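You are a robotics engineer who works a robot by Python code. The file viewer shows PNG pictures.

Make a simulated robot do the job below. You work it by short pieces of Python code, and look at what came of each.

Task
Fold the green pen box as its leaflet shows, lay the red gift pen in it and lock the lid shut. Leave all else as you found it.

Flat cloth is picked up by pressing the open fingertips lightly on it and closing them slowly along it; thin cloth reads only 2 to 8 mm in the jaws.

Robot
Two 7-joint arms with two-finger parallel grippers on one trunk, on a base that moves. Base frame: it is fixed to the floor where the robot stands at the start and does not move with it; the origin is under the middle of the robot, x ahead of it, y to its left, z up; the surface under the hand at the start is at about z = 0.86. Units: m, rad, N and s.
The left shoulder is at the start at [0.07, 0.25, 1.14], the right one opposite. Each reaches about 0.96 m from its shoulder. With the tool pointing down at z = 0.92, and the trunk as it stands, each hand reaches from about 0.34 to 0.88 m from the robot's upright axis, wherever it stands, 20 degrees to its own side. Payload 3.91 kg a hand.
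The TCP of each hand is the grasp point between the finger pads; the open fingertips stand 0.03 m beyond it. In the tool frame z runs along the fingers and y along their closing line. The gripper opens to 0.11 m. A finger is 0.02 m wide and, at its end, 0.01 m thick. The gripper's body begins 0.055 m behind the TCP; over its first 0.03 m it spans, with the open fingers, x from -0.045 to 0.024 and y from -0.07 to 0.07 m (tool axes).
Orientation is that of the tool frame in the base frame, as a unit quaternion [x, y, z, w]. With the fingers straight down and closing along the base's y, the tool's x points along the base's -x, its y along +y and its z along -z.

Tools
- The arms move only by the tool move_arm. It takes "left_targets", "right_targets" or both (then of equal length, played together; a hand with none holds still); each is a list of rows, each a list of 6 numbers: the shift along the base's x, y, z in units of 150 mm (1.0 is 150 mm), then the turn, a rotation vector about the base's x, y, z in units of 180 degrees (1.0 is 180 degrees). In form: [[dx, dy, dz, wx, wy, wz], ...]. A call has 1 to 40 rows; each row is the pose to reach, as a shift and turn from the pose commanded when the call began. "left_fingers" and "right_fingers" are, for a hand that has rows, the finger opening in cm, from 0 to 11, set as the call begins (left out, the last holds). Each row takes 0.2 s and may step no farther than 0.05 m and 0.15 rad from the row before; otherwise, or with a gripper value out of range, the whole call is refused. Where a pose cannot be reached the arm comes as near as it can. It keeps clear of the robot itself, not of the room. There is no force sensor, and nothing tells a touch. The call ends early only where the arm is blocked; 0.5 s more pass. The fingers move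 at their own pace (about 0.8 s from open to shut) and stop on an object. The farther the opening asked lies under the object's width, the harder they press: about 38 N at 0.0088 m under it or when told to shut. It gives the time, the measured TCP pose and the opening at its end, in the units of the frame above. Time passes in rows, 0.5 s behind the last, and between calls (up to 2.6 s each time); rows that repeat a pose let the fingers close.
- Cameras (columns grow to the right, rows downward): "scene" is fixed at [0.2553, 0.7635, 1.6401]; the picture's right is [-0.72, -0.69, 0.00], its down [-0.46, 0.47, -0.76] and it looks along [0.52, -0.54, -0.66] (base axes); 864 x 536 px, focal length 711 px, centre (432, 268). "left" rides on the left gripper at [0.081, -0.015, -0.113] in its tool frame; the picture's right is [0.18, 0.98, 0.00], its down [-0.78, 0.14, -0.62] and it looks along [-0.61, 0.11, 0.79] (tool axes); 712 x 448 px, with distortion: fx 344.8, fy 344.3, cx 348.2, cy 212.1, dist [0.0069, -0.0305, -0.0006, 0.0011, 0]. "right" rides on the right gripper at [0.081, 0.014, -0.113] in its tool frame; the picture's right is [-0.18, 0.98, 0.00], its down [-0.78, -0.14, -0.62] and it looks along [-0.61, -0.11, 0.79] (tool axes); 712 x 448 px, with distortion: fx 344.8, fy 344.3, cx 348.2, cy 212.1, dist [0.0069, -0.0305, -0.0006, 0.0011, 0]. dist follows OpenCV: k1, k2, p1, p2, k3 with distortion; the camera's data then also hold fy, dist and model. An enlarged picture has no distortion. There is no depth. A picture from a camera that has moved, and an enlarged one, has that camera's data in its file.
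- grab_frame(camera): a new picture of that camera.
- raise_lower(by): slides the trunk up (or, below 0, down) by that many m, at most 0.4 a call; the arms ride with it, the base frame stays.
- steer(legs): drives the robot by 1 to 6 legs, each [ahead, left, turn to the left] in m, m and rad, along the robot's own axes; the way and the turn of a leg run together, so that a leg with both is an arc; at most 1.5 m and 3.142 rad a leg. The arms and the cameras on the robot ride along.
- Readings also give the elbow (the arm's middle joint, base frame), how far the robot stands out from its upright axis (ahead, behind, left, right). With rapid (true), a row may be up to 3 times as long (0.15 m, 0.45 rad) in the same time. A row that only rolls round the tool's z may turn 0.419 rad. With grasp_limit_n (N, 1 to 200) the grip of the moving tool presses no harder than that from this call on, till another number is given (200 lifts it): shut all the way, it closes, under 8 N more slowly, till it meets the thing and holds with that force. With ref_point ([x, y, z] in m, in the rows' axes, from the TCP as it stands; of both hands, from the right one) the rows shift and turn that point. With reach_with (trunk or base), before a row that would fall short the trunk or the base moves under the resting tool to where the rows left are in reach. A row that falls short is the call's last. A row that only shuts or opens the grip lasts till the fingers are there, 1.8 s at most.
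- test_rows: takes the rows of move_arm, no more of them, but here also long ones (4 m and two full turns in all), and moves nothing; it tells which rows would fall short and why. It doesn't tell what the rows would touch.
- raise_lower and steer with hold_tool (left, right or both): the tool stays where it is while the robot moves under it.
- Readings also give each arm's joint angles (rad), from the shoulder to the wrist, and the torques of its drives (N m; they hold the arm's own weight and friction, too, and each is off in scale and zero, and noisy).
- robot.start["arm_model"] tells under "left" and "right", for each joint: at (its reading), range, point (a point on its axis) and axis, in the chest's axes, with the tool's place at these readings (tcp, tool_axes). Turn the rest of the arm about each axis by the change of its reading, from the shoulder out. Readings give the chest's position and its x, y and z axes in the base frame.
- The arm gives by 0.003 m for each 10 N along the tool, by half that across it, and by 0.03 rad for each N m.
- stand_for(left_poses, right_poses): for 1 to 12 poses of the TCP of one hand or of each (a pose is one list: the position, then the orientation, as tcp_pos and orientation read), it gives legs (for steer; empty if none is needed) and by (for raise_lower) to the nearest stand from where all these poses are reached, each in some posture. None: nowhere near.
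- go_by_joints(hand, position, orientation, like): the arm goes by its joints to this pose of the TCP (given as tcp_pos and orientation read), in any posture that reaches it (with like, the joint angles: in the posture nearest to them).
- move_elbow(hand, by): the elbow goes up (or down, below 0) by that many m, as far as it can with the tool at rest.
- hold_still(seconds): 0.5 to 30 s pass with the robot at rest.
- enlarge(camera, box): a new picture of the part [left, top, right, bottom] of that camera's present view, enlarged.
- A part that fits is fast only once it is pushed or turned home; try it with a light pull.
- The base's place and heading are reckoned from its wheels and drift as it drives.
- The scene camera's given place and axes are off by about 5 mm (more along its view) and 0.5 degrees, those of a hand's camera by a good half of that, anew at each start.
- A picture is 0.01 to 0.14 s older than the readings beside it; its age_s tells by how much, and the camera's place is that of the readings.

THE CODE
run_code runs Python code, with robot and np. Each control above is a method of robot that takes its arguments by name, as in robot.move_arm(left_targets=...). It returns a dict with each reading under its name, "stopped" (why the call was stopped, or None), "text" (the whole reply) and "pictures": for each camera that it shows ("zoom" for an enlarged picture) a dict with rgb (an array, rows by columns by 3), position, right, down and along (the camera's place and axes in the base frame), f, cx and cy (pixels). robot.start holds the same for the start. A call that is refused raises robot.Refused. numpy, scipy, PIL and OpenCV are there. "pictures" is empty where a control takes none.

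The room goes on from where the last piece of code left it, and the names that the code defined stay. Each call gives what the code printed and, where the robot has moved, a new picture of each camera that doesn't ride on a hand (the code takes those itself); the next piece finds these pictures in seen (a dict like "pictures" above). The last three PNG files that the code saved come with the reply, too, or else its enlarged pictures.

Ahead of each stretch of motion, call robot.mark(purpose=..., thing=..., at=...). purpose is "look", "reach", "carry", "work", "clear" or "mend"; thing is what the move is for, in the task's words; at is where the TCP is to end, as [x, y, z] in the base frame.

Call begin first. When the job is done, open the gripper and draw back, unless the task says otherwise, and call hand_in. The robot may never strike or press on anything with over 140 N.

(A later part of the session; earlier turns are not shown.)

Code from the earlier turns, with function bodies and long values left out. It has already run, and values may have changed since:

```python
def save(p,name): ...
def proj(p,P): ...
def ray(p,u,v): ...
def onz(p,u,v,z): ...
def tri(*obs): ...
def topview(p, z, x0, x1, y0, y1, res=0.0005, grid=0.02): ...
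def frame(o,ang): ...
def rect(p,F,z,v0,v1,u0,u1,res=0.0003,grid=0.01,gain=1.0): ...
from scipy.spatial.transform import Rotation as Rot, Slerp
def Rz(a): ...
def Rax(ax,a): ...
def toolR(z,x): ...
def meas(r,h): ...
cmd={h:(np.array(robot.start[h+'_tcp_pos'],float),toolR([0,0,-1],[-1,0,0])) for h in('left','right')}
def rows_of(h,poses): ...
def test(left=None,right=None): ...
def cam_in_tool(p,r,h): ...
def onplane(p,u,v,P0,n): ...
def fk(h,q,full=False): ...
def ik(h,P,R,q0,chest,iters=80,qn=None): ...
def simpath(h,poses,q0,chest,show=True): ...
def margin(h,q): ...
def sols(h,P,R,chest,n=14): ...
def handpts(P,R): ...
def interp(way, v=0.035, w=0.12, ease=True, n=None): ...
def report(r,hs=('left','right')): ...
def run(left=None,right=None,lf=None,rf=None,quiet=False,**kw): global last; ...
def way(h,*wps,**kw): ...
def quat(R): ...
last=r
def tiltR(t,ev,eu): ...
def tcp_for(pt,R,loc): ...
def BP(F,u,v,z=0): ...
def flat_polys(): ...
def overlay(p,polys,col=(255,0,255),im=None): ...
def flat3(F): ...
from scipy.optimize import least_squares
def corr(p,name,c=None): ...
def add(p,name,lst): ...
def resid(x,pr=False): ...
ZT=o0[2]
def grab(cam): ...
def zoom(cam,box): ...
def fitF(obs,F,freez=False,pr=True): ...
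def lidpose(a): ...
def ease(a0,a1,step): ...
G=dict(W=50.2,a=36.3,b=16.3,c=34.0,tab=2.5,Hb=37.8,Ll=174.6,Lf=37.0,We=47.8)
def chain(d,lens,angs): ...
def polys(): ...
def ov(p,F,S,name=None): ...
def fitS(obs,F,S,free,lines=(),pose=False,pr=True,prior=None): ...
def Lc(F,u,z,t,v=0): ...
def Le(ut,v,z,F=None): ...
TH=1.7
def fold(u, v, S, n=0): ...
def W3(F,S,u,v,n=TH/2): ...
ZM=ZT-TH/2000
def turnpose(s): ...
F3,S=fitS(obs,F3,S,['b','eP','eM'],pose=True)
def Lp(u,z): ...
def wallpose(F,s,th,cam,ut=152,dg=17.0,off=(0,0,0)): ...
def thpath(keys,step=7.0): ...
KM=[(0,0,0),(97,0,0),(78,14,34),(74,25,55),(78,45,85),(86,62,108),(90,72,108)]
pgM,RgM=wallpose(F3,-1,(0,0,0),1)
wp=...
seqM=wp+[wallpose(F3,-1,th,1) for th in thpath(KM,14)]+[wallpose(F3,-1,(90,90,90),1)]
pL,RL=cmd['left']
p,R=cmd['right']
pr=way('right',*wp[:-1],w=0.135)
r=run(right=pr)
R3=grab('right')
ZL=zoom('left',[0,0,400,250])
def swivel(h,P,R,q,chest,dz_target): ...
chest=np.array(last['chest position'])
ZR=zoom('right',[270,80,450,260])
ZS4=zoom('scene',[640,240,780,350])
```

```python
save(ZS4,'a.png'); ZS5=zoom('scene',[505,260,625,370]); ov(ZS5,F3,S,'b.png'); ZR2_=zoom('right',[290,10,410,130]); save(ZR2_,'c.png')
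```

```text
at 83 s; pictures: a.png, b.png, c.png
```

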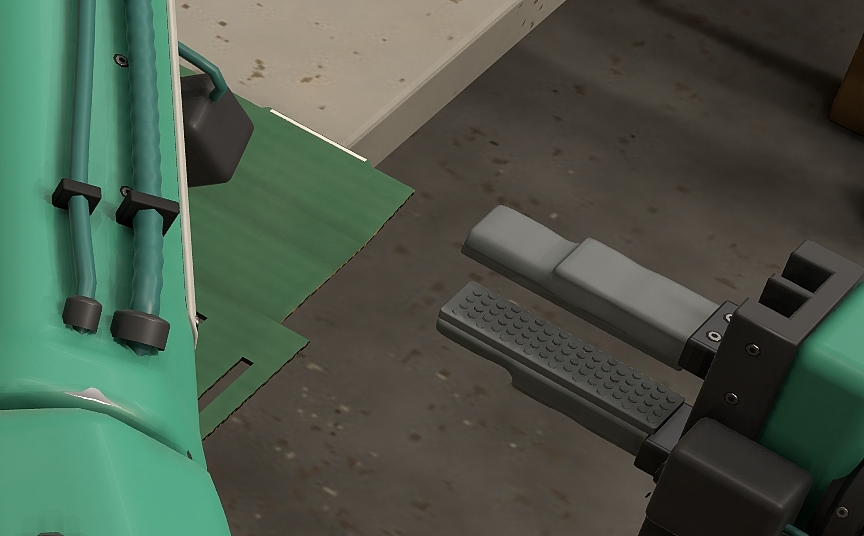

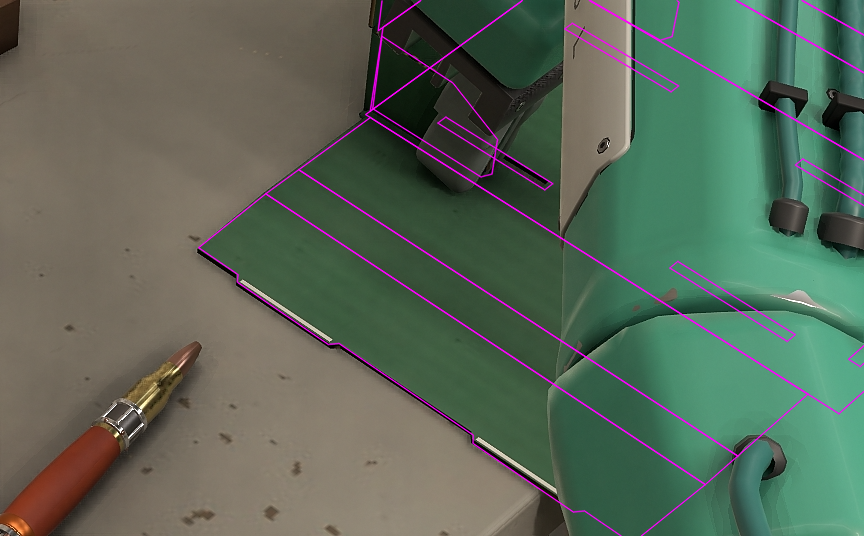

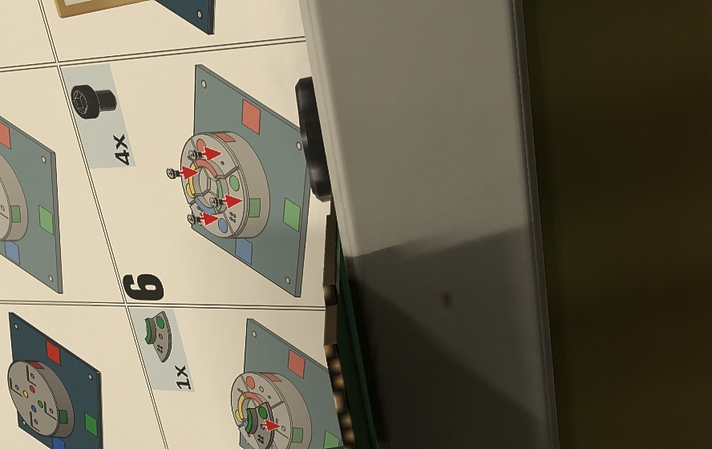

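```python
def BP(F,u,v,z=0): return F[0]+F[2]*u/1000+F[1]*v/1000+np.cross(F[1],F[2])*z/1000
def fit6(obs,F,S,free=(),lines=(),sp=(0.01,0.01,0.002),sr=(0.02,0.02,0.05),prior=None):
    def un(x):
        Q=Rot.from_rotvec(x[3:6]).as_matrix(); S2=dict(S); S2.update(zip(free,x[6:]))
        return (F[0]+x[:3],Q@F[1],Q@F[2]),S2
    def f(x):
        G_,S2=un(x); out=[]
        for p,uv,m in obs:
            P=W3(G_,S2,*m); d=np.linalg.norm(P-p['position']); out+=list((proj(p,P)-uv)*d/p['f']/(0.0005+0.001*d))
        for p,uv,m1,m2 in lines:
            A=W3(G_,S2,*m1);B=W3(G_,S2,*m2); o_,d_=ray(p,*uv); n=np.cross(B-A,d_); n/=np.linalg.norm(n)
            out.append((A-o_)@n/(0.0005+0.001*np.linalg.norm(A-o_)))
        return np.r_[out,x[:3]/np.array(sp),x[3:6]/np.array(sr),[(x[6+i]-S[k])/((prior or {}).get(k,50)) for i,k in enumerate(free)]]
    s=least_squares(f,[0]*6+[S[k] for k in free],x_scale=[.001]*3+[.01]*3+[1]*len(free))
    sd=np.sqrt(np.diag(np.linalg.inv(s.jac.T@s.jac)))
    print('d mm',(s.x[:3]*1000).round(1),'rot deg',np.degrees(s.x[3:6]).round(2),{k:(float(round(a,1)),float(round(b,1))) for k,a,b in zip(free,s.x[6:],sd[6:])},'\nres',s.fun[:-6-len(free)].round(1))
    return un(s.x)
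obs=[(ZS4,(414,190),(171,-136.8)),(ZS4,(309,341),(183.3,-50.2)),(ZS4,(243,357),(172.5,-29)),(ZS5,(197,249),(3.5,136.8)),
(ZL,(287,145),(62.7,-36.2)),(ZL,(304,147),(62.7,-32)),(ZL,(329,282),(19,-36.2)),(ZL,(343,284),(19,-32)),(ZL,(576,198),(62.7,32)),(ZL,(593,201),(62.7,36.2)),(ZR,(313,57),(171,-136.8)),(ZR,(273,127),(-37.8,-50.2))]
lines=[(ZR,(330,150),(172.3,-51),(172.3,-102)),(ZR,(374,365),(172.3,-51),(172.3,-102))]
F4,S4=fit6(obs,F3,S,['M1','b'],lines[:0],prior={'M1':2})
print(F4,S4)
robot.mark(purpose='reach',thing='right side wall of the green pen box',at=[float(x) for x in pgM])
r=robot.move_elbow(hand='right',by=0.045); last=r; report(r,['right'])
print(test(right=[(pgM,RgM)]+[wallpose(F3,-1,th,1) for th in thpath(KM,10)]+[wallpose(F3,-1,(90,90,90),1)])['text'])
```

```text
d mm [ 0.7  0.5 -0.3] rot deg [-0.16  0.09  0.41] {'M1': (0.9, 1.0), 'b': (90.4, 3.7)} 
res [ 1.6  0.9  0.7  0.8  0.5  0.8  0.1  0.2 -0.6  0.6  0.2  1.2  0.3 -0.4  0.7 -0.2 -0.3  0.  -0.3  0.  -0.  -0.1  0.1  0. ]
(array([ 0.7044, -0.0244,  0.8604]), array([ 0.0385,  0.9993, -0.0029]), array([-0.9993,  0.0385,  0.0015])) {'b': np.float64(90.35322287490708), 'l': 0, 'f': 0, 'eP': 88, 'eM': np.float64(88.57794779624749), 'P1': 0, 'P2': 0, 'P3': 0, 'M1': np.float64(0.8865336504463093), 'M2': 0, 'M3': 0}
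right tcp [ 0.4723 -0.1343  0.8613] err mm [ 0.3 -0.2  0.6] rot [-0.001  0.001  0.001] w 0.0239 
   q [0.166, 0.483, -0.845, 2.117, 2.178, 1.051, 2.843] tq [7.57, 1.11, 3.68, 9.04, -0.81, -0.6, 0.14] elb [0.0705, -0.4207, 0.786]
stopped: None t 84.1 chest [-0.067, -0.0006, 1.1409]
right hand would fall short: row 23, 24, 25, 26, 27, 28, 29, 30, 31, 32, 33, 34, 35, 36 (row 23: the arm would meet the robot's body; short by 0.002 m and 2.321 rad; another posture of the arm reaches the last pose; with reach_with the robot looks for a place from which the rows are in reach)
at 84 s; pictures: scene
```

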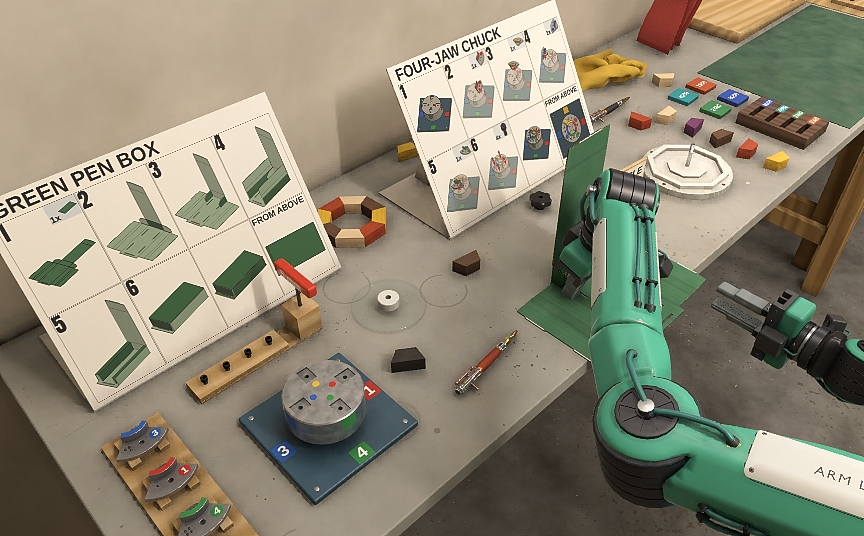

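```python
F4=frame([0.7044,-0.0244,ZM],-87.8); o4,ev,eu=F4
OFF=(0,0,-0.5)
pgM,RgM=wallpose(F4,-1,(0.8,0,0),1,off=OFF)
up=[wallpose(F4,-1,(a,0,0),1,off=OFF) for a in ease(0.8,97,7)]
print(test(right=[(pgM,RgM)]+up)['text'])
r=run(right=way('right',(pgM,RgM),v=0.016))
R3=grab('right')
r=run(right=[(pgM,RgM)],rf=0)
ZS4=zoom('scene',[640,240,780,350]); ov(ZS4,F4,S,'a.png');0
```

```text
every row is in reach
right tcp [ 0.5175 -0.136   0.8614] err mm [-0.9  1.   0.3] rot [-0.003  0.003 -0.005] w 0.0239 
   q [0.143, 0.354, -0.67, 2.019, 2.229, 0.878, 2.712] tq [9.39, -0.51, 4.06, 8.87, -0.75, -0.59, 0.14] elb [0.0705, -0.3783, 0.7669]
stopped: None t 85.3 chest [-0.0671, -0.0004, 1.1408]
right tcp [ 0.5176 -0.1377  0.8611] err mm [-0.8 -0.7 -0. ] rot [-0.     0.002  0.002] w 0.0007 
   q [0.14, 0.361, -0.67, 2.021, 2.232, 0.869, 2.716] tq [8.84, -0.38, 3.45, 9.1, -0.68, -0.72, 0.16] elb [0.067, -0.3808, 0.7662]
stopped: None t 86.4 chest [-0.0671, -0.0004, 1.1408]
at 87 s; pictures: scene, a.png
```

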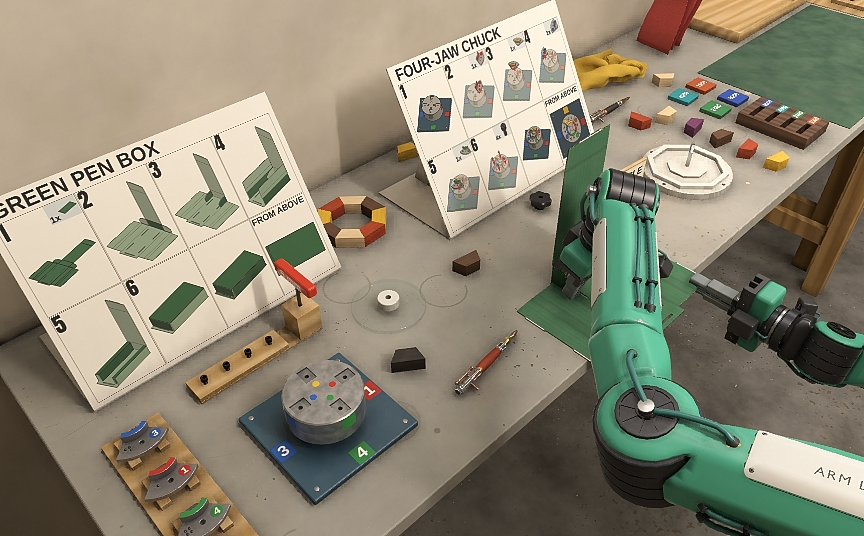

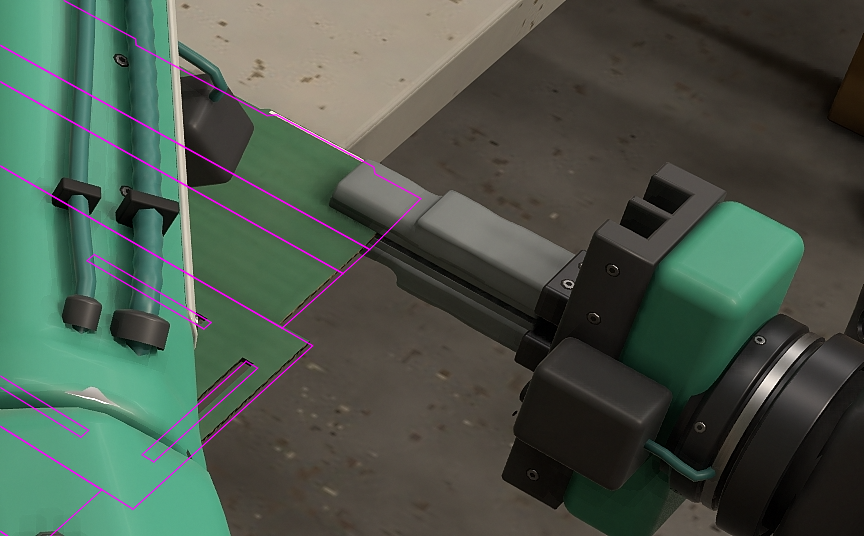

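```python
robot.mark(purpose='work',thing='right side wall of the green pen box',at=[float(x) for x in up[-1][0]])
print(test(right=up)['text'])
r=run(right=up); report(r,['left'])
S=dict(S,M1=97,eM=95,b=89)
R3=grab('right'); ov(R3,F4,S,'a.png'); L3=grab('left'); ov(L3,F4,S,'b.png'); ZS4=zoom('scene',[600,190,760,350]); ov(ZS4,F4,S,'c.png')
KM2=KM[1:]
roll=[wallpose(F4,-1,th,1,off=OFF) for th in thpath(KM2,6.5)]
print(len(roll),test(right=roll+[wallpose(F4,-1,(90,90,90),1)])['text'])
```

```text
every row is in reach
right tcp [ 0.5198 -0.0592  0.9305] err mm [-1.6 -0.1  1.4] rot [-0.005 -0.002 -0.004] w 0.0007 
   q [0.599, 0.407, -1.129, 2.044, 2.384, 1.347, 1.136] tq [14.51, -0.57, 5.63, 5.24, -0.27, -0.62, 0.16] elb [0.2182, -0.3899, 0.8341]
stopped: None t 90.3 chest [-0.0672, -0.0002, 1.1406]
left tcp [0.6619 0.0276 0.8928] err mm [-0.6  1.2  3.7] rot [ 0.    -0.007 -0.003] w 0.0008 
   q [1.351, 0.234, -1.368, 1.239, 1.101, -1.478, 0.93] tq [23.96, -0.8, 5.01, 2.18, 0.11, -0.06, 0.24] elb [0.383, 0.3218, 1.0567]
stopped: None t 90.3 chest [-0.0672, -0.0002, 1.1406]
33 every row is in reach
at 90 s; pictures: scene, a.png, b.png, c.png
```

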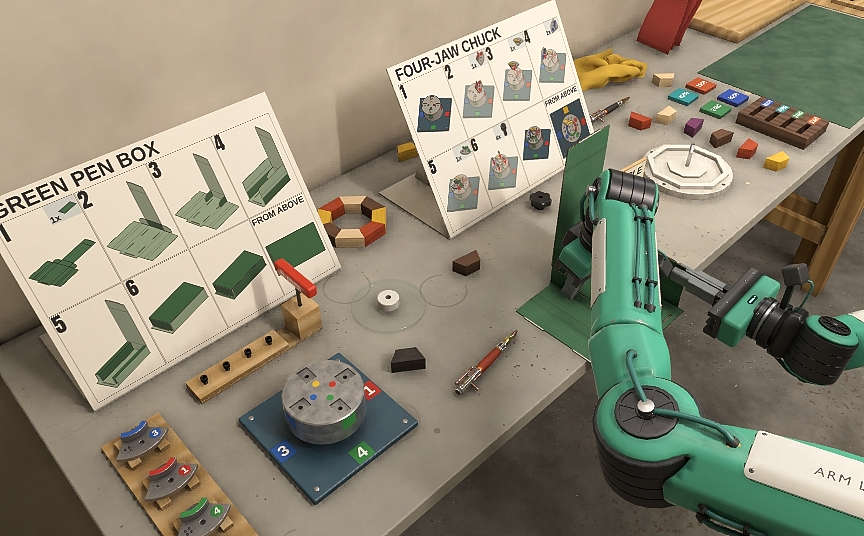

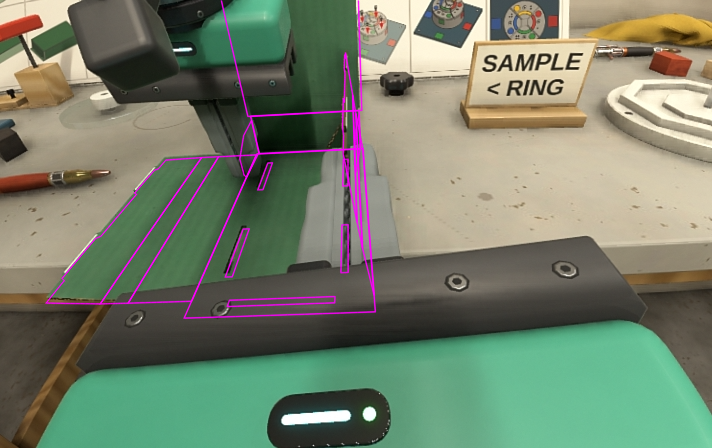

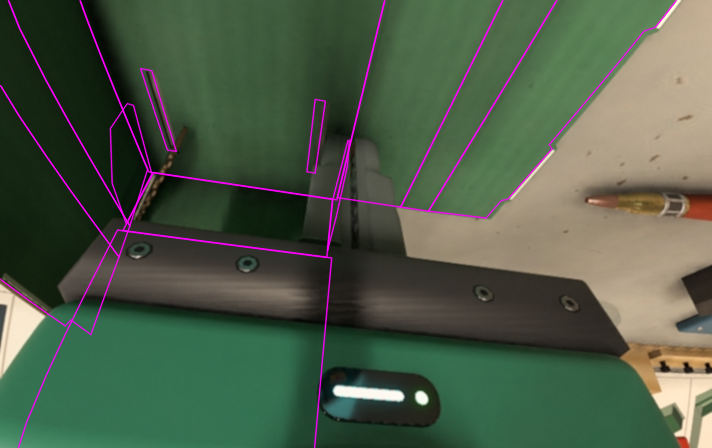

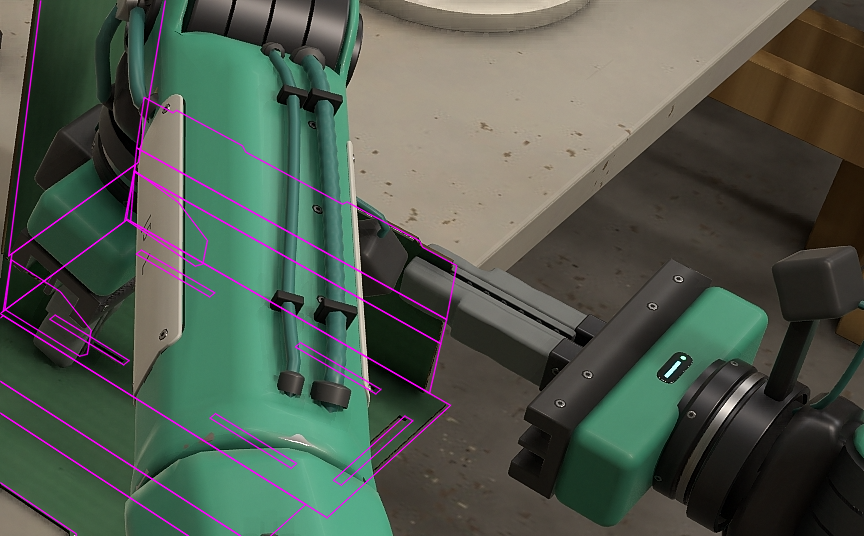

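```python
ths=thpath(KM2,6.5); k=next(i for i,t in enumerate(ths) if t.sum()>=178)
robot.mark(purpose='work',thing='right side wall of the green pen box',at=[float(x) for x in wallpose(F4,-1,(90,90,90),1)[0]])
r=run(right=roll[:k+1]); report(r,['left'])
S=dict(S,M1=ths[k][0],M2=ths[k][1],M3=ths[k][2],eM=88); print(S)
R3=grab('right'); ov(R3,F4,S,'a.png'); L3=grab('left'); ov(L3,F4,S,'b.png'); ZS4=zoom('scene',[600,220,760,380]); ov(ZS4,F4,S,'c.png');0
```

```text
right tcp [ 0.521  -0.0527  0.9124] err mm [-0.6  1.1  1.7] rot [ 0.001 -0.004  0.004] w 0.0007 
   q [0.895, 0.473, -1.492, 2.009, 2.496, 1.536, -0.024] tq [14.2, 0.88, 4.32, 3.33, 0.26, -0.07, 0.3] elb [0.285, -0.4123, 0.9098]
stopped: None t 94.0 chest [-0.0665, -0.0016, 1.1392]
left tcp [0.6619 0.0273 0.8928] err mm [-0.6  0.9  3.7] rot [ 0.    -0.007 -0.003] w 0.0008 
   q [1.351, 0.234, -1.368, 1.241, 1.101, -1.48, 0.932] tq [23.57, -0.42, 4.89, 2.2, 0.06, -0.21, 0.19] elb [0.383, 0.3218, 1.0567]
stopped: None t 94.0 chest [-0.0665, -0.0016, 1.1392]
{'b': 89, 'l': 0, 'f': 0, 'eP': 88, 'eM': 88, 'P1': 0, 'P2': 0, 'P3': 0, 'M1': np.float64(75.88695080890203), 'M2': np.float64(34.43475404451014), 'M3': np.float64(69.15213106676521)}
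at 94 s; pictures: scene, a.png, b.png, c.png
```

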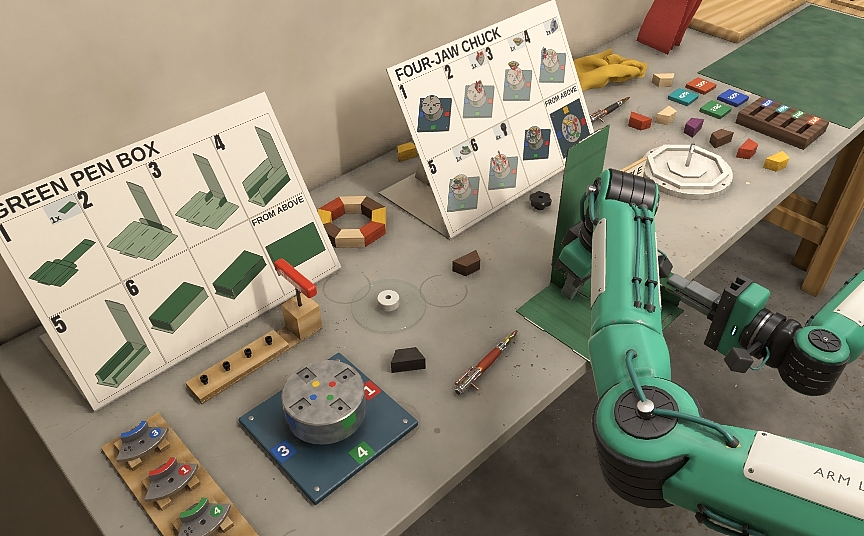

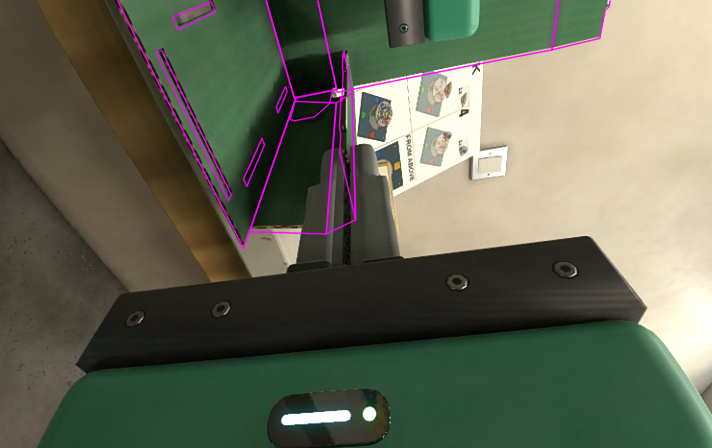

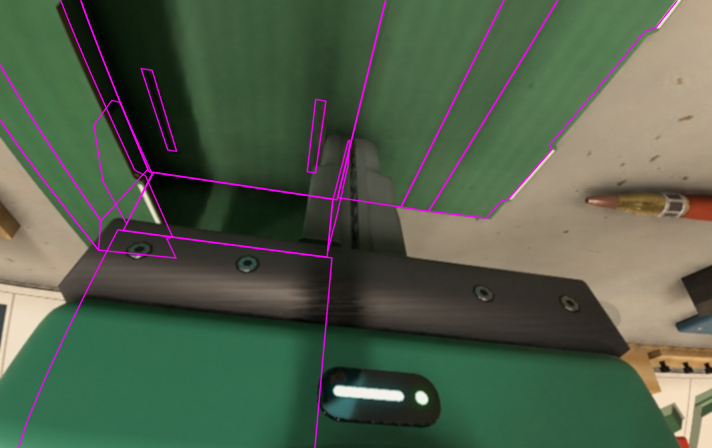

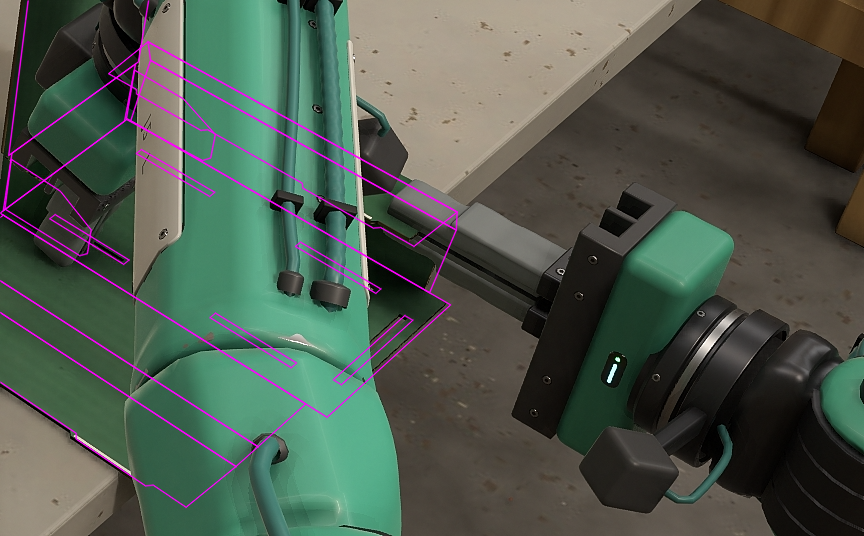

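```python
def bright(p,g=0.55):
    q=dict(p); q['rgb']=(255*(p['rgb']/255.)**g).astype(np.uint8); return q
ZR=bright(zoom('right',[230,30,430,260])); save(ZR,'a.png'); ov(ZR,F4,S,'b.png')
ZL=bright(zoom('left',[40,0,280,250])); save(ZL,'c.png')
```

```text
at 94 s; pictures: a.png, b.png, c.png
```

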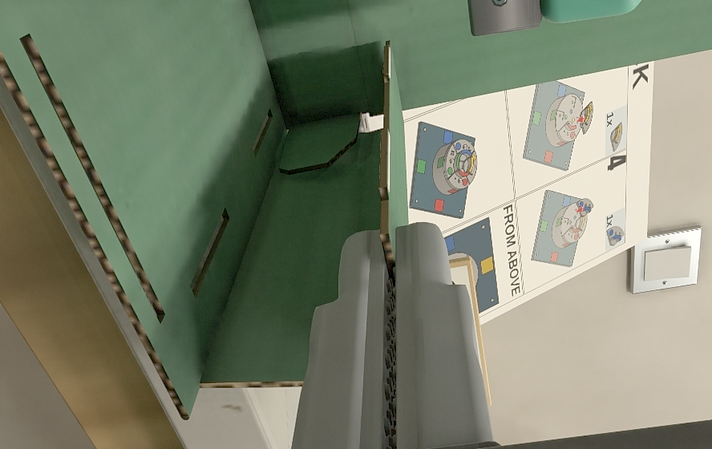

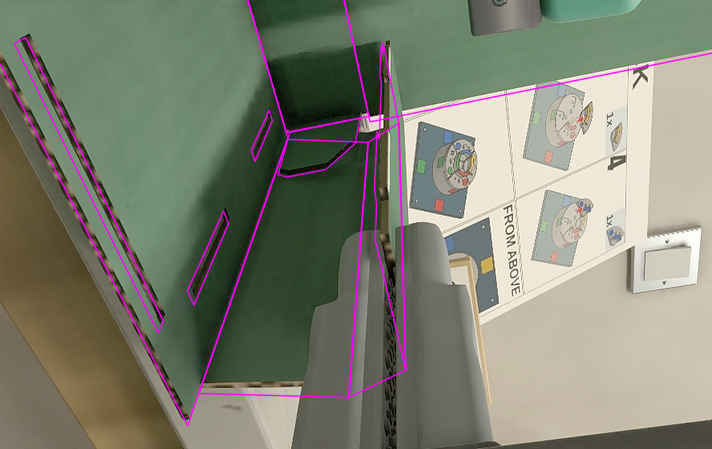

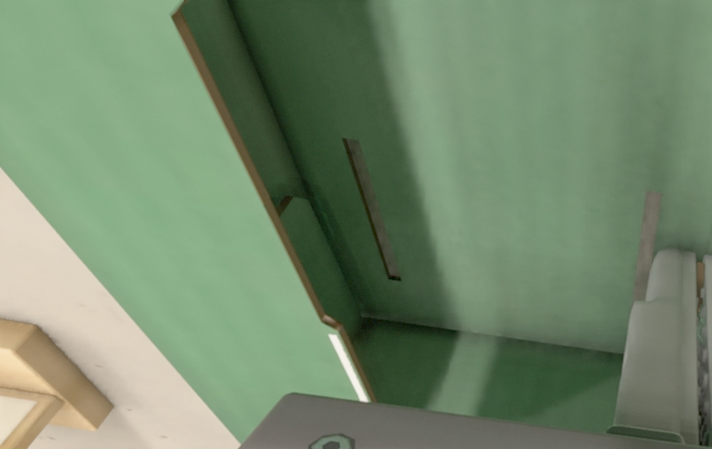

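```python
obs=[(ZR,(30,35),(172.5,29)),(ZR,(166,318),(172.5,-29)),(ZR,(188,416),(183.3,-50.2)),(ZR,(224,208),(111.5,-32)),(ZR,(229,217),(111.5,-36.2)),(ZR,(191,288),(155.3,-32)),(ZR,(195,296),(155.3,-36.2)),(ZR,(269,109),(19,-32)),(ZR,(255,157),(62.7,-36.2)),(ZR,(388,41),(3.5,-136.8,0)),
(ZL,(342,139),(62.7,-36.2)),(ZL,(358,140),(62.7,-32)),(ZL,(389,280),(19,-36.2)),(ZL,(401,280),(19,-32)),(ZL,(649,192),(62.7,32)),(ZL,(662,194),(62.7,36.2)),(ZL,(176,17),(113,-136.8,0)),(ZL,(327,319),(61,-136.8,0))]
lines=[(ZR,(300,384),(172.3,-50.5,0),(172.3,-86,0)),(ZR,(205,385),(172.3,-50.5,0),(172.3,-86,0)),(ZR,(391,262),(172.3,-103,0),(171,-136.8,0))]
F5,S5=fit6(obs,F4,S,['M1','M2','M3'],lines)
ov(ZR,F5,S5,'a.png');ov(ZL,F5,S5,'b.png')
pm,Rm=meas(last,'right'); pw,Rw=wallpose(F5,-1,(S5['M1'],S5['M2'],S5['M3']),1)
print('hand vs ideal grip (tool axes, mm)',Rw.T@(pm-pw)*1000,np.degrees(Rot.from_matrix(Rw.T@Rm).as_rotvec()))
print(F5)
```

```text
d mm [ 1.4  1.5 -0.3] rot deg [-0.05  0.24  0.34] {'M1': (80.8, 2.2), 'M2': (16.6, 6.7), 'M3': (83.3, 5.4)} 
res [-0.5 -1.2 -0.1 -1.2  0.8  0.8 -0.1 -1.2 -0.2  0.5 -0.7 -1.4  0.2  1.  -0.7 -2.2 -0.4 -0.5 -1.5 -1.9 -0.8  0.   0.6  1.  -0.9 -0.9  0.6  0.2 -3.3
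 -0.2 -1.6  0.2 -0.8 -1.3 -0.4  1.  -0.  -0.6 -0.1]
hand vs ideal grip (tool axes, mm) [ 1.0494 -0.4517 -2.4294] [-0.4622 -0.0945  1.3294]
(array([ 0.7058, -0.0229,  0.8604]), array([ 0.0324,  0.9995, -0.001 ]), array([-0.9995,  0.0324,  0.0042]))
at 94 s; pictures: a.png, b.png
```

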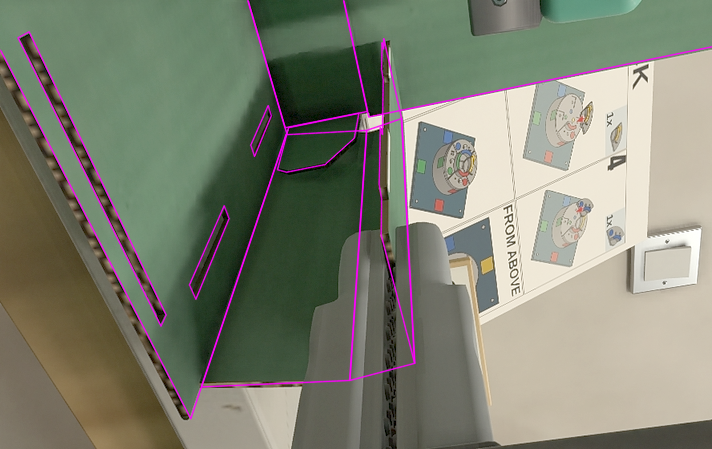

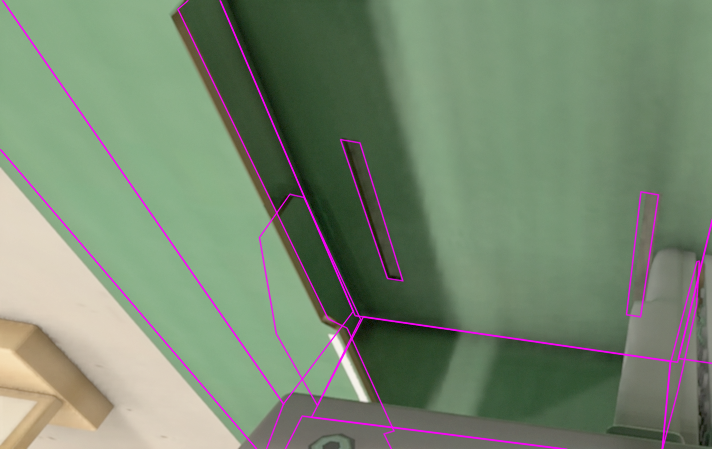

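```python
F5=frame([0.7050,-0.0231,0.8607],-88.05); o5,ev,eu=F5
CT=G['c']+G['tab']
def th_of(vt,zt,phi):
    ph=np.radians(phi); x=(vt-G['W'])-CT*np.cos(ph); z=zt-CT*np.sin(ph)
    d=np.hypot(x,z); c2=(d*d-G['a']**2-G['b']**2)/(2*G['a']*G['b']); t2=np.arccos(np.clip(c2,-1,1))
    t1=np.arctan2(z,x)-np.arctan2(G['b']*np.sin(t2),G['a']+G['b']*np.cos(t2))
    return np.array([np.degrees(t1),np.degrees(t2),phi-np.degrees(t1+t2)])
for q in[(34.3,6,266),(34.3,4.5,268),(34.3,2,269),(34.3,-0.6,270),(34.3,-1.5,270)]: print(q,th_of(*q))
DG=17.8; OFF=(0,0,-1.0)
keys=[ths[k],(78,45,85),(84,61,107),th_of(34.3,5,266)]
roll2=[wallpose(F5,-1,th,1,dg=DG,ut=152.6,off=OFF) for th in thpath(keys,6)]
p0=cmd['right'][0]-wallpose(F5,-1,ths[k],1,dg=DG,ut=152.6,off=OFF)[0]; print('jump',p0)
roll2=[(p+p0*max(0,1-(i+1)/5),R) for i,(p,R) in enumerate(roll2)]
t=test(right=roll2+[wallpose(F5,-1,(90,90,90),1)])['text']; print(t)
if 'every row' in t:
    r=run(right=roll2); report(r,['left'])
    S=dict(S,M1=keys[-1][0],M2=keys[-1][1],M3=keys[-1][2])
    ZL=bright(zoom('left',[60,0,260,250])); save(ZL,'a.png'); ov(ZL,F5,S,'b.png'); ZR=bright(zoom('right',[250,20,450,200])); save(ZR,'c.png')
```

```text
(34.3, 6, 266) [ 87.4746  68.8494 109.6761]
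(34.3, 4.5, 268) [ 88.6231  73.1881 106.1888]
(34.3, 2, 269) [88.6816 82.1258 98.1926]
(34.3, -0.6, 270) [89.3669 90.6253 90.0078]
(34.3, -1.5, 270) [89.4061 93.7523 86.8417]
jump [-0.0002 -0.0013  0.0005]
every row is in reach
right tcp [ 0.5216 -0.0521  0.884 ] err mm [-0.2  0.4  0.3] rot [ 0.002 -0.     0.001] w 0.0007 
   q [1.063, 0.457, -1.74, 1.96, 2.567, 1.623, -1.33] tq [18.93, 0.47, 6.59, 5.51, -0.69, 0.1, 0.22] elb [0.3166, -0.4073, 0.9571]
stopped: None t 97.8 chest [-0.0666, -0.0004, 1.1397]
left tcp [0.6619 0.0274 0.8928] err mm [-0.6  1.   3.7] rot [-0.001 -0.007  0.003] w 0.0008 
   q [1.351, 0.236, -1.368, 1.243, 1.1, -1.48, 0.935] tq [24.35, -0.75, 4.82, 1.99, 0.04, -0.13, 0.09] elb [0.383, 0.3218, 1.0567]
stopped: None t 97.8 chest [-0.0666, -0.0004, 1.1397]
at 98 s; pictures: scene, a.png, b.png, c.png
```

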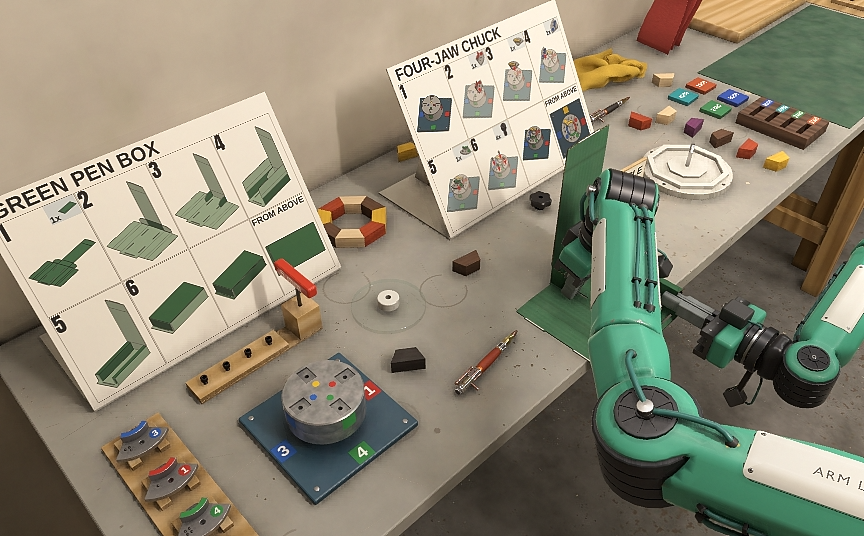

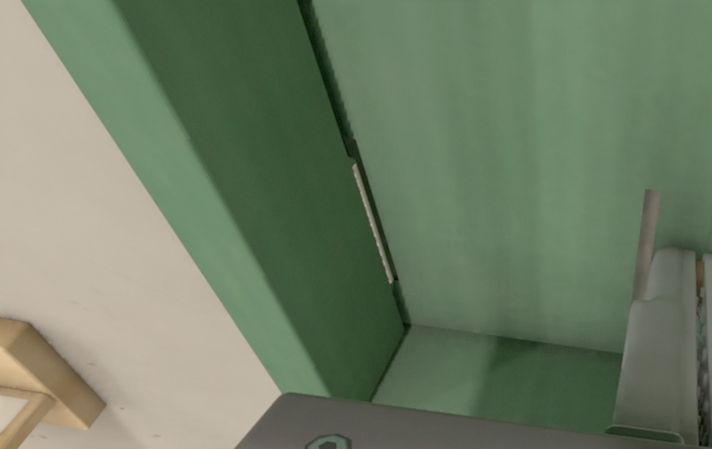

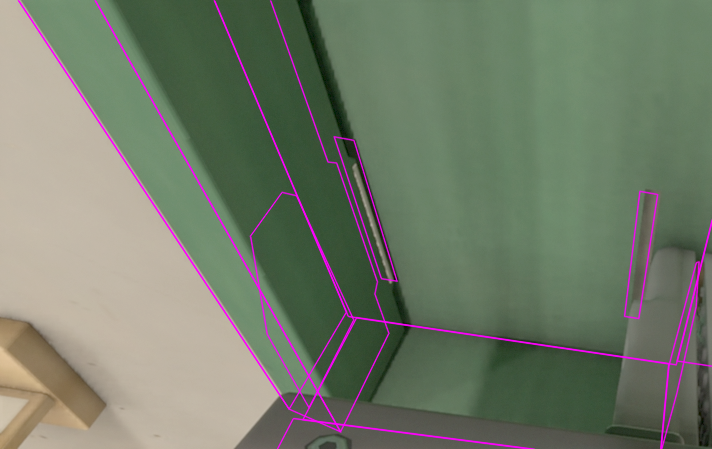

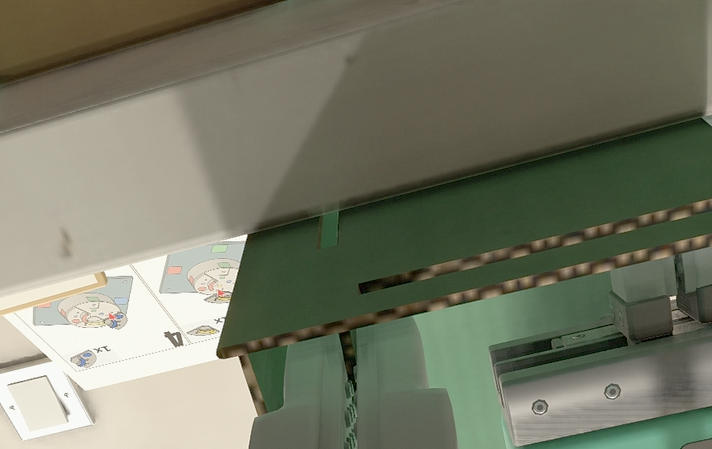

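```python
ZL=bright(zoom('left',[125,60,205,180])); save(ZL,'a.png')
ZR=bright(zoom('right',[300,80,400,180])); save(ZR,'b.png')
ZS4=bright(zoom('scene',[640,270,710,345])); save(ZS4,'c.png')
print({k:v for k,v in ZR.items() if k!='rgb'})
```

```text
{'position': array([ 0.4116, -0.0295,  0.8065]), 'right': array([0.0315, 0.968 , 0.249 ]), 'down': array([-0.6164, -0.1773,  0.7672]), 'along': array([ 0.7868, -0.1777,  0.5911]), 'f': 1547.0, 'cx': 348.0, 'cy': 592.8, 'age_s': 0.038}
at 98 s; pictures: a.png, b.png, c.png
```

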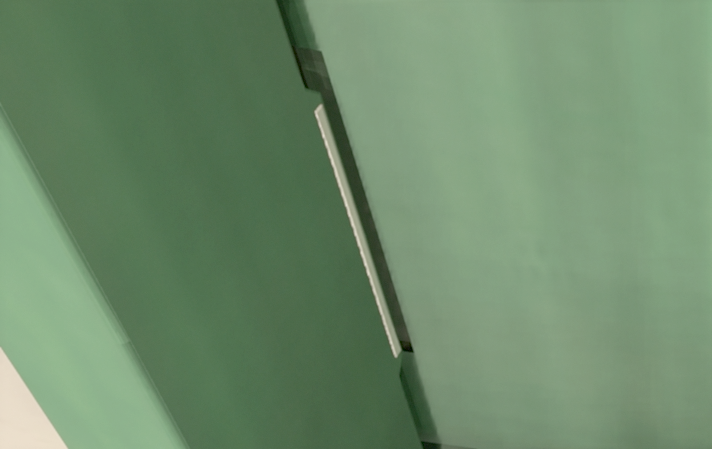

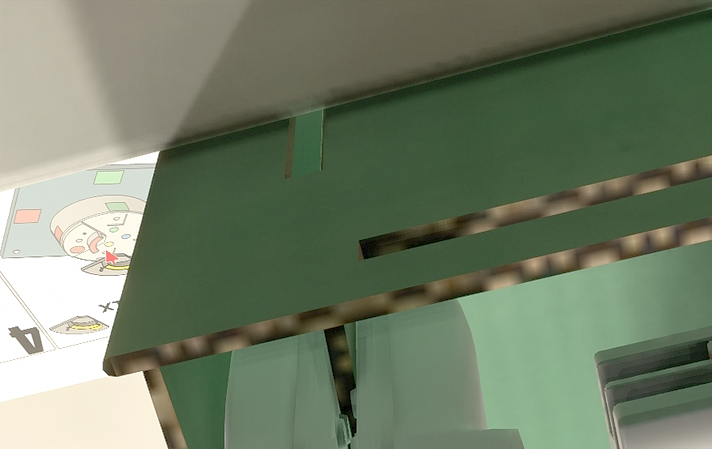

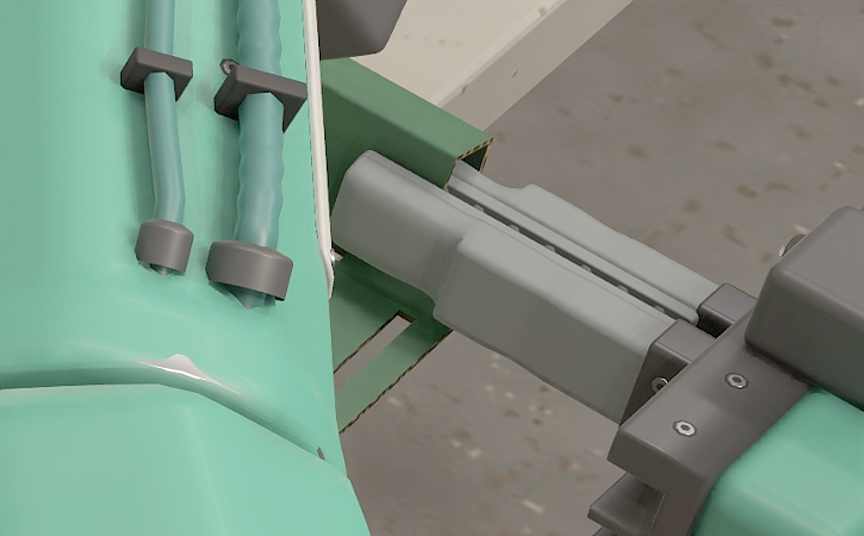

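```python
def loc(F,P): d=np.asarray(P)-F[0]; return np.array([d@F[2],d@F[1],d@np.cross(F[1],F[2])])*1000
h=TH/2
obsR=[(ZR,(285,179),(155.3,-36.2,-h)),(ZR,(322,170),(155.3,-32,-h)),(ZR,(359,240),(172.5,-29,-h)),(ZR,(358,260),(176.7,-29,-h)),(ZR,(104,359),(183.3,-50.2,-h))]
obsL=[(ZL,(322,52),(62.7,-32)),(ZL,(413,352),(19,-32))]
F6,_=fit6(obsR+obsL,F5,S)
for uv in[(333,330),(345,400),(150,372),(176,445)]: print(uv,loc(F6,onplane(ZR,*uv,BP(F6,171.7,0),F6[2])))
print('tab lower edge on v planes')
for vv in(-34,-33,-32,-31): print(vv,[loc(F6,onplane(ZL,*uv,BP(F6,0,vv),F6[1])).round(1) for uv in[(322,104),(401,350),(315,111),(306,88),(324,93)]])
print(loc(F6,meas(last,'right')[0]))
print([loc(F6,onplane(ZS4,*uv,BP(F6,172.3,0),F6[2])).round(1) for uv in[(492,139),(455,160),(447,186)]], loc(F6,onz(ZS4,399,311,ZT)))
```

```text
d mm [-0.5  0.9  0. ] rot deg [-0.08  0.18  0.35] {} 
res [-0.3 -0.2  0.7 -0.4 -0.1  0.   0.1  0.3 -0.3  0.1 -0.3  0.1  0.2  0. ]
(333, 330) [171.7    -33.3276   7.1362]
(345, 400) [171.7    -34.0877  14.2229]
(150, 372) [171.7    -50.1715   7.1313]
(176, 445) [171.7    -50.3533  14.9891]
tab lower edge on v planes
-34 [array([ 55.6, -34. ,   0.1]), array([ 18.3, -34. ,   0.2]), array([ 55.9, -34. ,   1.9]), array([ 58.9, -34. ,   2.1]), array([ 56.3, -34. ,  -0.9])]
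-33 [array([ 57. , -33. ,   1.8]), array([ 20.2, -33. ,   1.9]), array([ 57.3, -33. ,   3.6]), array([ 60.2, -33. ,   3.8]), array([ 57.6, -33. ,   0.8])]
-32 [array([ 58.3, -32. ,   3.6]), array([ 22.1, -32. ,   3.6]), array([ 58.6, -32. ,   5.3]), array([ 61.5, -32. ,   5.5]), array([ 59. , -32. ,   2.5])]
-31 [array([ 59.7, -31. ,   5.3]), array([ 24. , -31. ,   5.4]), array([ 60., -31.,   7.]), array([ 62.9, -31. ,   7.2]), array([ 60.3, -31. ,   4.3])]
[182.0566 -35.0048  22.6778]
[array([172.3, -47. ,  40. ]), array([172.3, -30.3,  44.9]), array([172.3, -30.3,  37.5])] [170.7269 -28.9099   0.2377]
at 98 s; pictures: none, as the robot has not moved
```

```python
def tabpose(vt,zt,phi): return wallpose(F5,-1,th_of(vt,zt,phi),1,dg=DG,ut=152.6,off=OFF)
ins=[tabpose(35.0,4.6,268),tabpose(35.3,3.5,269),tabpose(35.3,1.8,269.5),tabpose(35.3,0,269.5),tabpose(35.3,-1.4,269.5)]
r=run(right=ins); report(r,['left'])
ZL=bright(zoom('left',[125,60,205,180])); save(ZL,'a.png')
ZR=bright(zoom('right',[300,80,400,180])); save(ZR,'b.png')
ZS4=bright(zoom('scene',[640,270,710,345])); save(ZS4,'c.png')
```

```text
right tcp [ 0.5226 -0.0514  0.8793] err mm [0.8 0.9 2. ] rot [0.007 0.    0.004] w 0.0007 
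   q [1.068, 0.456, -1.756, 1.951, 2.569, 1.623, -1.375] tq [14.99, -0.93, 4.65, 2.91, 0.34, -0.32, 0.22] elb [0.3187, -0.4097, 0.9601]
stopped: None t 99.0 chest [-0.0671, -0.0004, 1.1399]
left tcp [0.6618 0.0274 0.8928] err mm [-0.7  1.   3.7] rot [-0.001 -0.005  0.005] w 0.0008 
   q [1.351, 0.234, -1.368, 1.241, 1.1, -1.478, 0.935] tq [23.66, -0.32, 5.09, 2.33, 0.15, -0.25, 0.04] elb [0.383, 0.3218, 1.0567]
stopped: None t 99.0 chest [-0.0671, -0.0004, 1.1399]
at 99 s; pictures: scene, a.png, b.png, c.png
```

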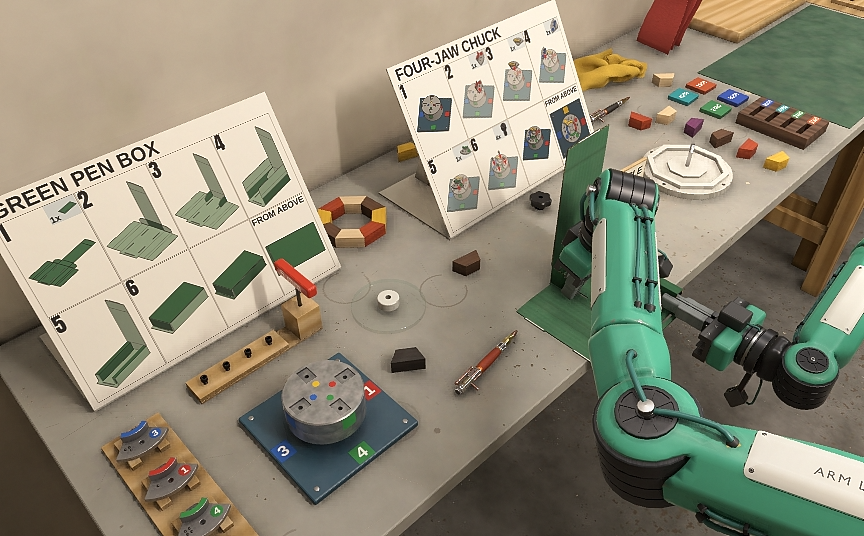

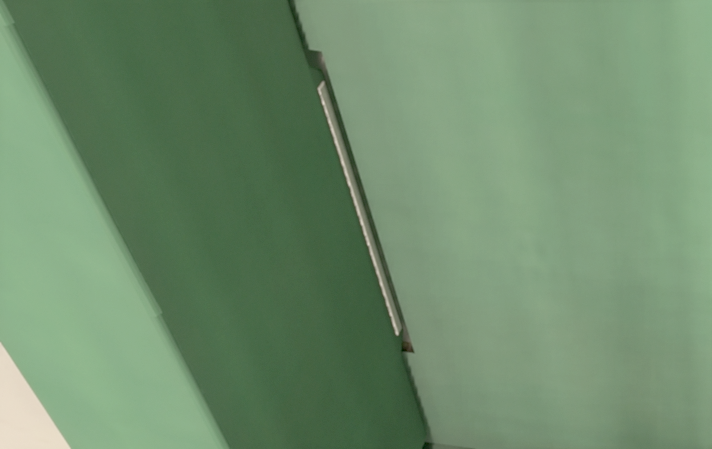

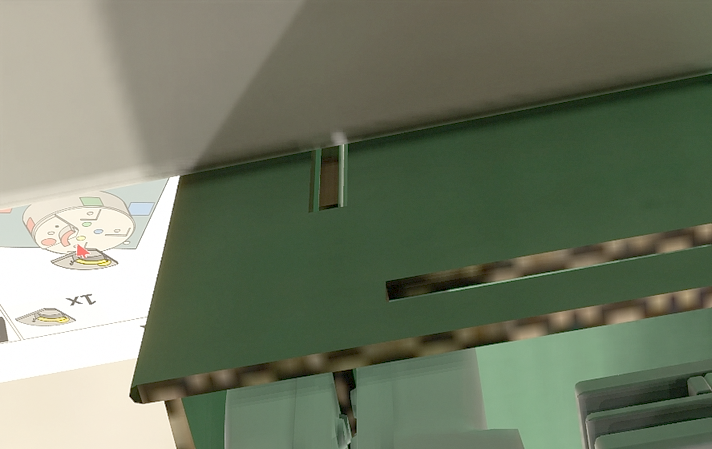

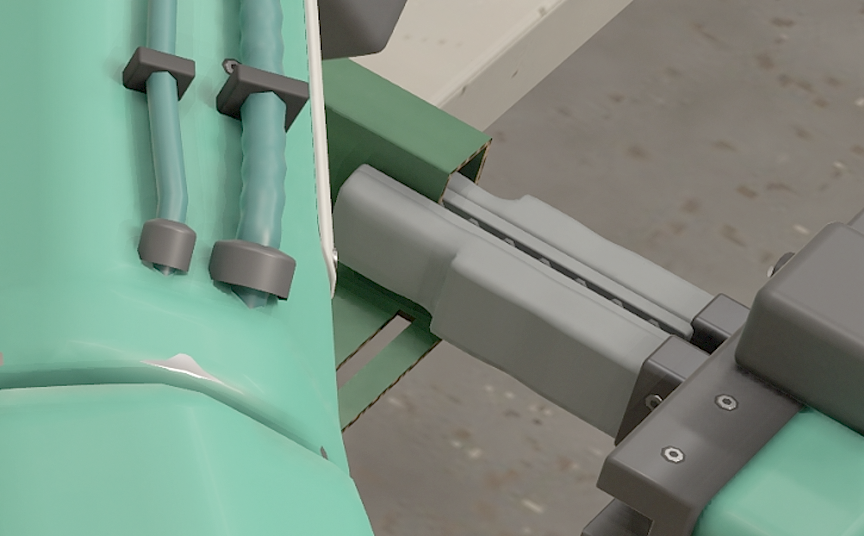

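```python
r=run(right=[tabpose(35.3,-2.4,269.5)]*2+[tabpose(35.2,0,269.5),tabpose(35.0,2.0,269.5),tabpose(35.0,3.0,269.5)]); report(r,['left'])
ZL=bright(zoom('left',[125,60,205,180])); save(ZL,'a.png')
ZR=bright(zoom('right',[300,80,400,180])); save(ZR,'b.png')
```

```text
right tcp [ 0.5227 -0.0513  0.8794] err mm [ 0.9  0.7 -2.3] rot [-0.     0.     0.003] w 0.0007 
   q [1.068, 0.456, -1.754, 1.953, 2.569, 1.623, -1.379] tq [20.36, -1.18, 8.93, 4.47, -1.18, -0.18, 0.19] elb [0.3193, -0.4093, 0.9568]
stopped: None t 100.1 chest [-0.0667, -0.0005, 1.1395]
left tcp [0.6619 0.0274 0.8928] err mm [-0.6  1.   3.7] rot [-0.001 -0.005  0.005] w 0.0008 
   q [1.351, 0.234, -1.368, 1.241, 1.1, -1.48, 0.937] tq [23.88, 0.04, 5.26, 2.64, 0.08, -0.07, 0.07] elb [0.383, 0.3218, 1.0567]
stopped: None t 100.1 chest [-0.0667, -0.0005, 1.1395]
at 100 s; pictures: scene, a.png, b.png
```

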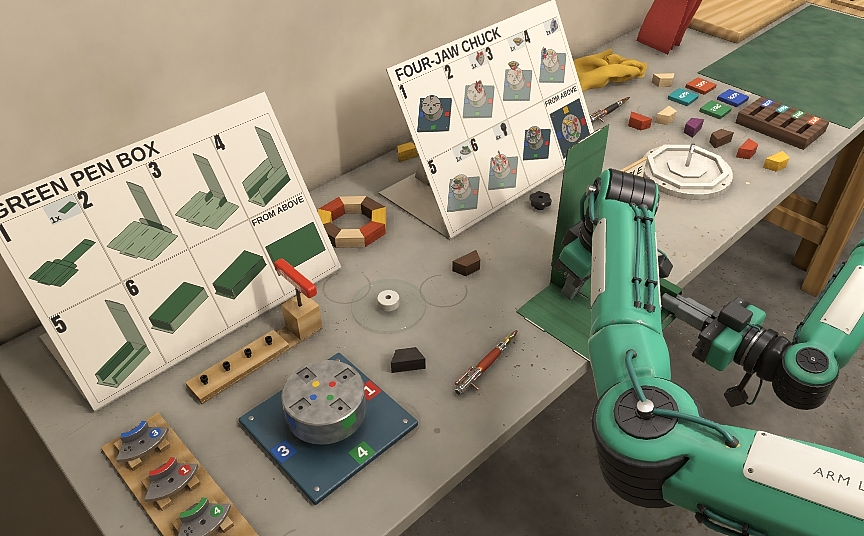

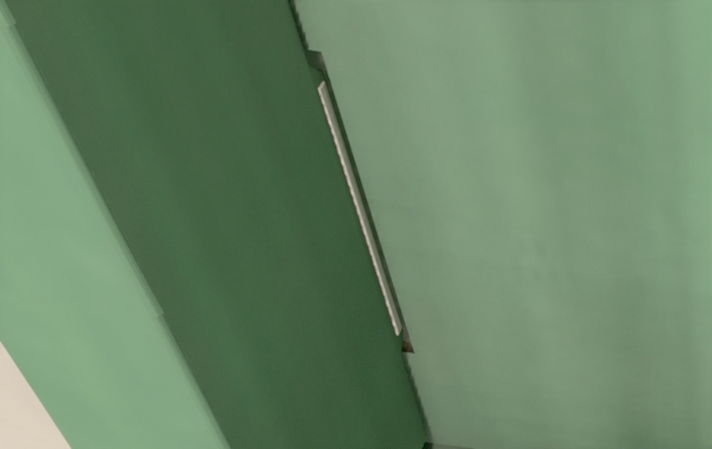

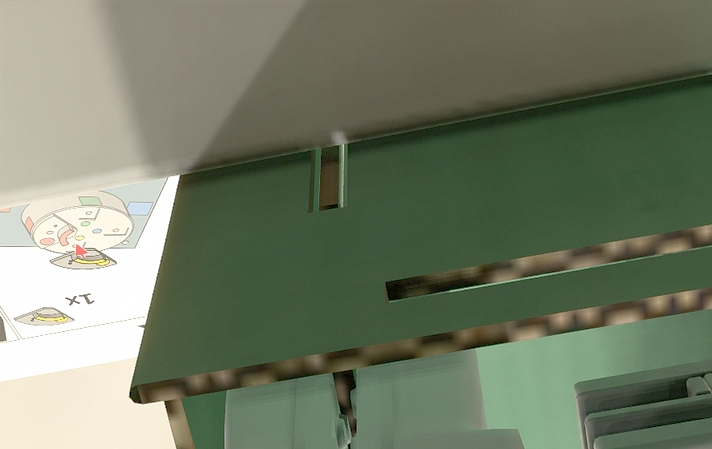

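```python
robot.mark(purpose='clear',thing='right side wall of the green pen box',at=[float(x) for x in tabpose(35,0.3,269.5)[0]+0.04*eu])
r=run(right=[tabpose(35.0,0.3,269.5)],quiet=True)
r=run(right=[tabpose(35.0,0.3,269.5)],rf=0.65)
ZL=bright(zoom('left',[125,60,205,180])); save(ZL,'a.png')
ZR=bright(zoom('right',[300,80,400,180])); save(ZR,'b.png')
ZS4=bright(zoom('scene',[640,270,710,345])); save(ZS4,'c.png')
```

```text
right tcp [ 0.5217 -0.0512  0.8796] err mm [-0.1  0.8  0.6] rot [ 0.005  0.003 -0.003] w 0.0065 
   q [1.063, 0.454, -1.751, 1.948, 2.569, 1.628, -1.377] tq [19.76, -1.07, 8.58, 5.22, -1.36, 0.12, 0.23] elb [0.3194, -0.4083, 0.9572]
stopped: None t 101.1 chest [-0.0663, -0.0005, 1.1396]
at 101 s; pictures: scene, a.png, b.png, c.png
```

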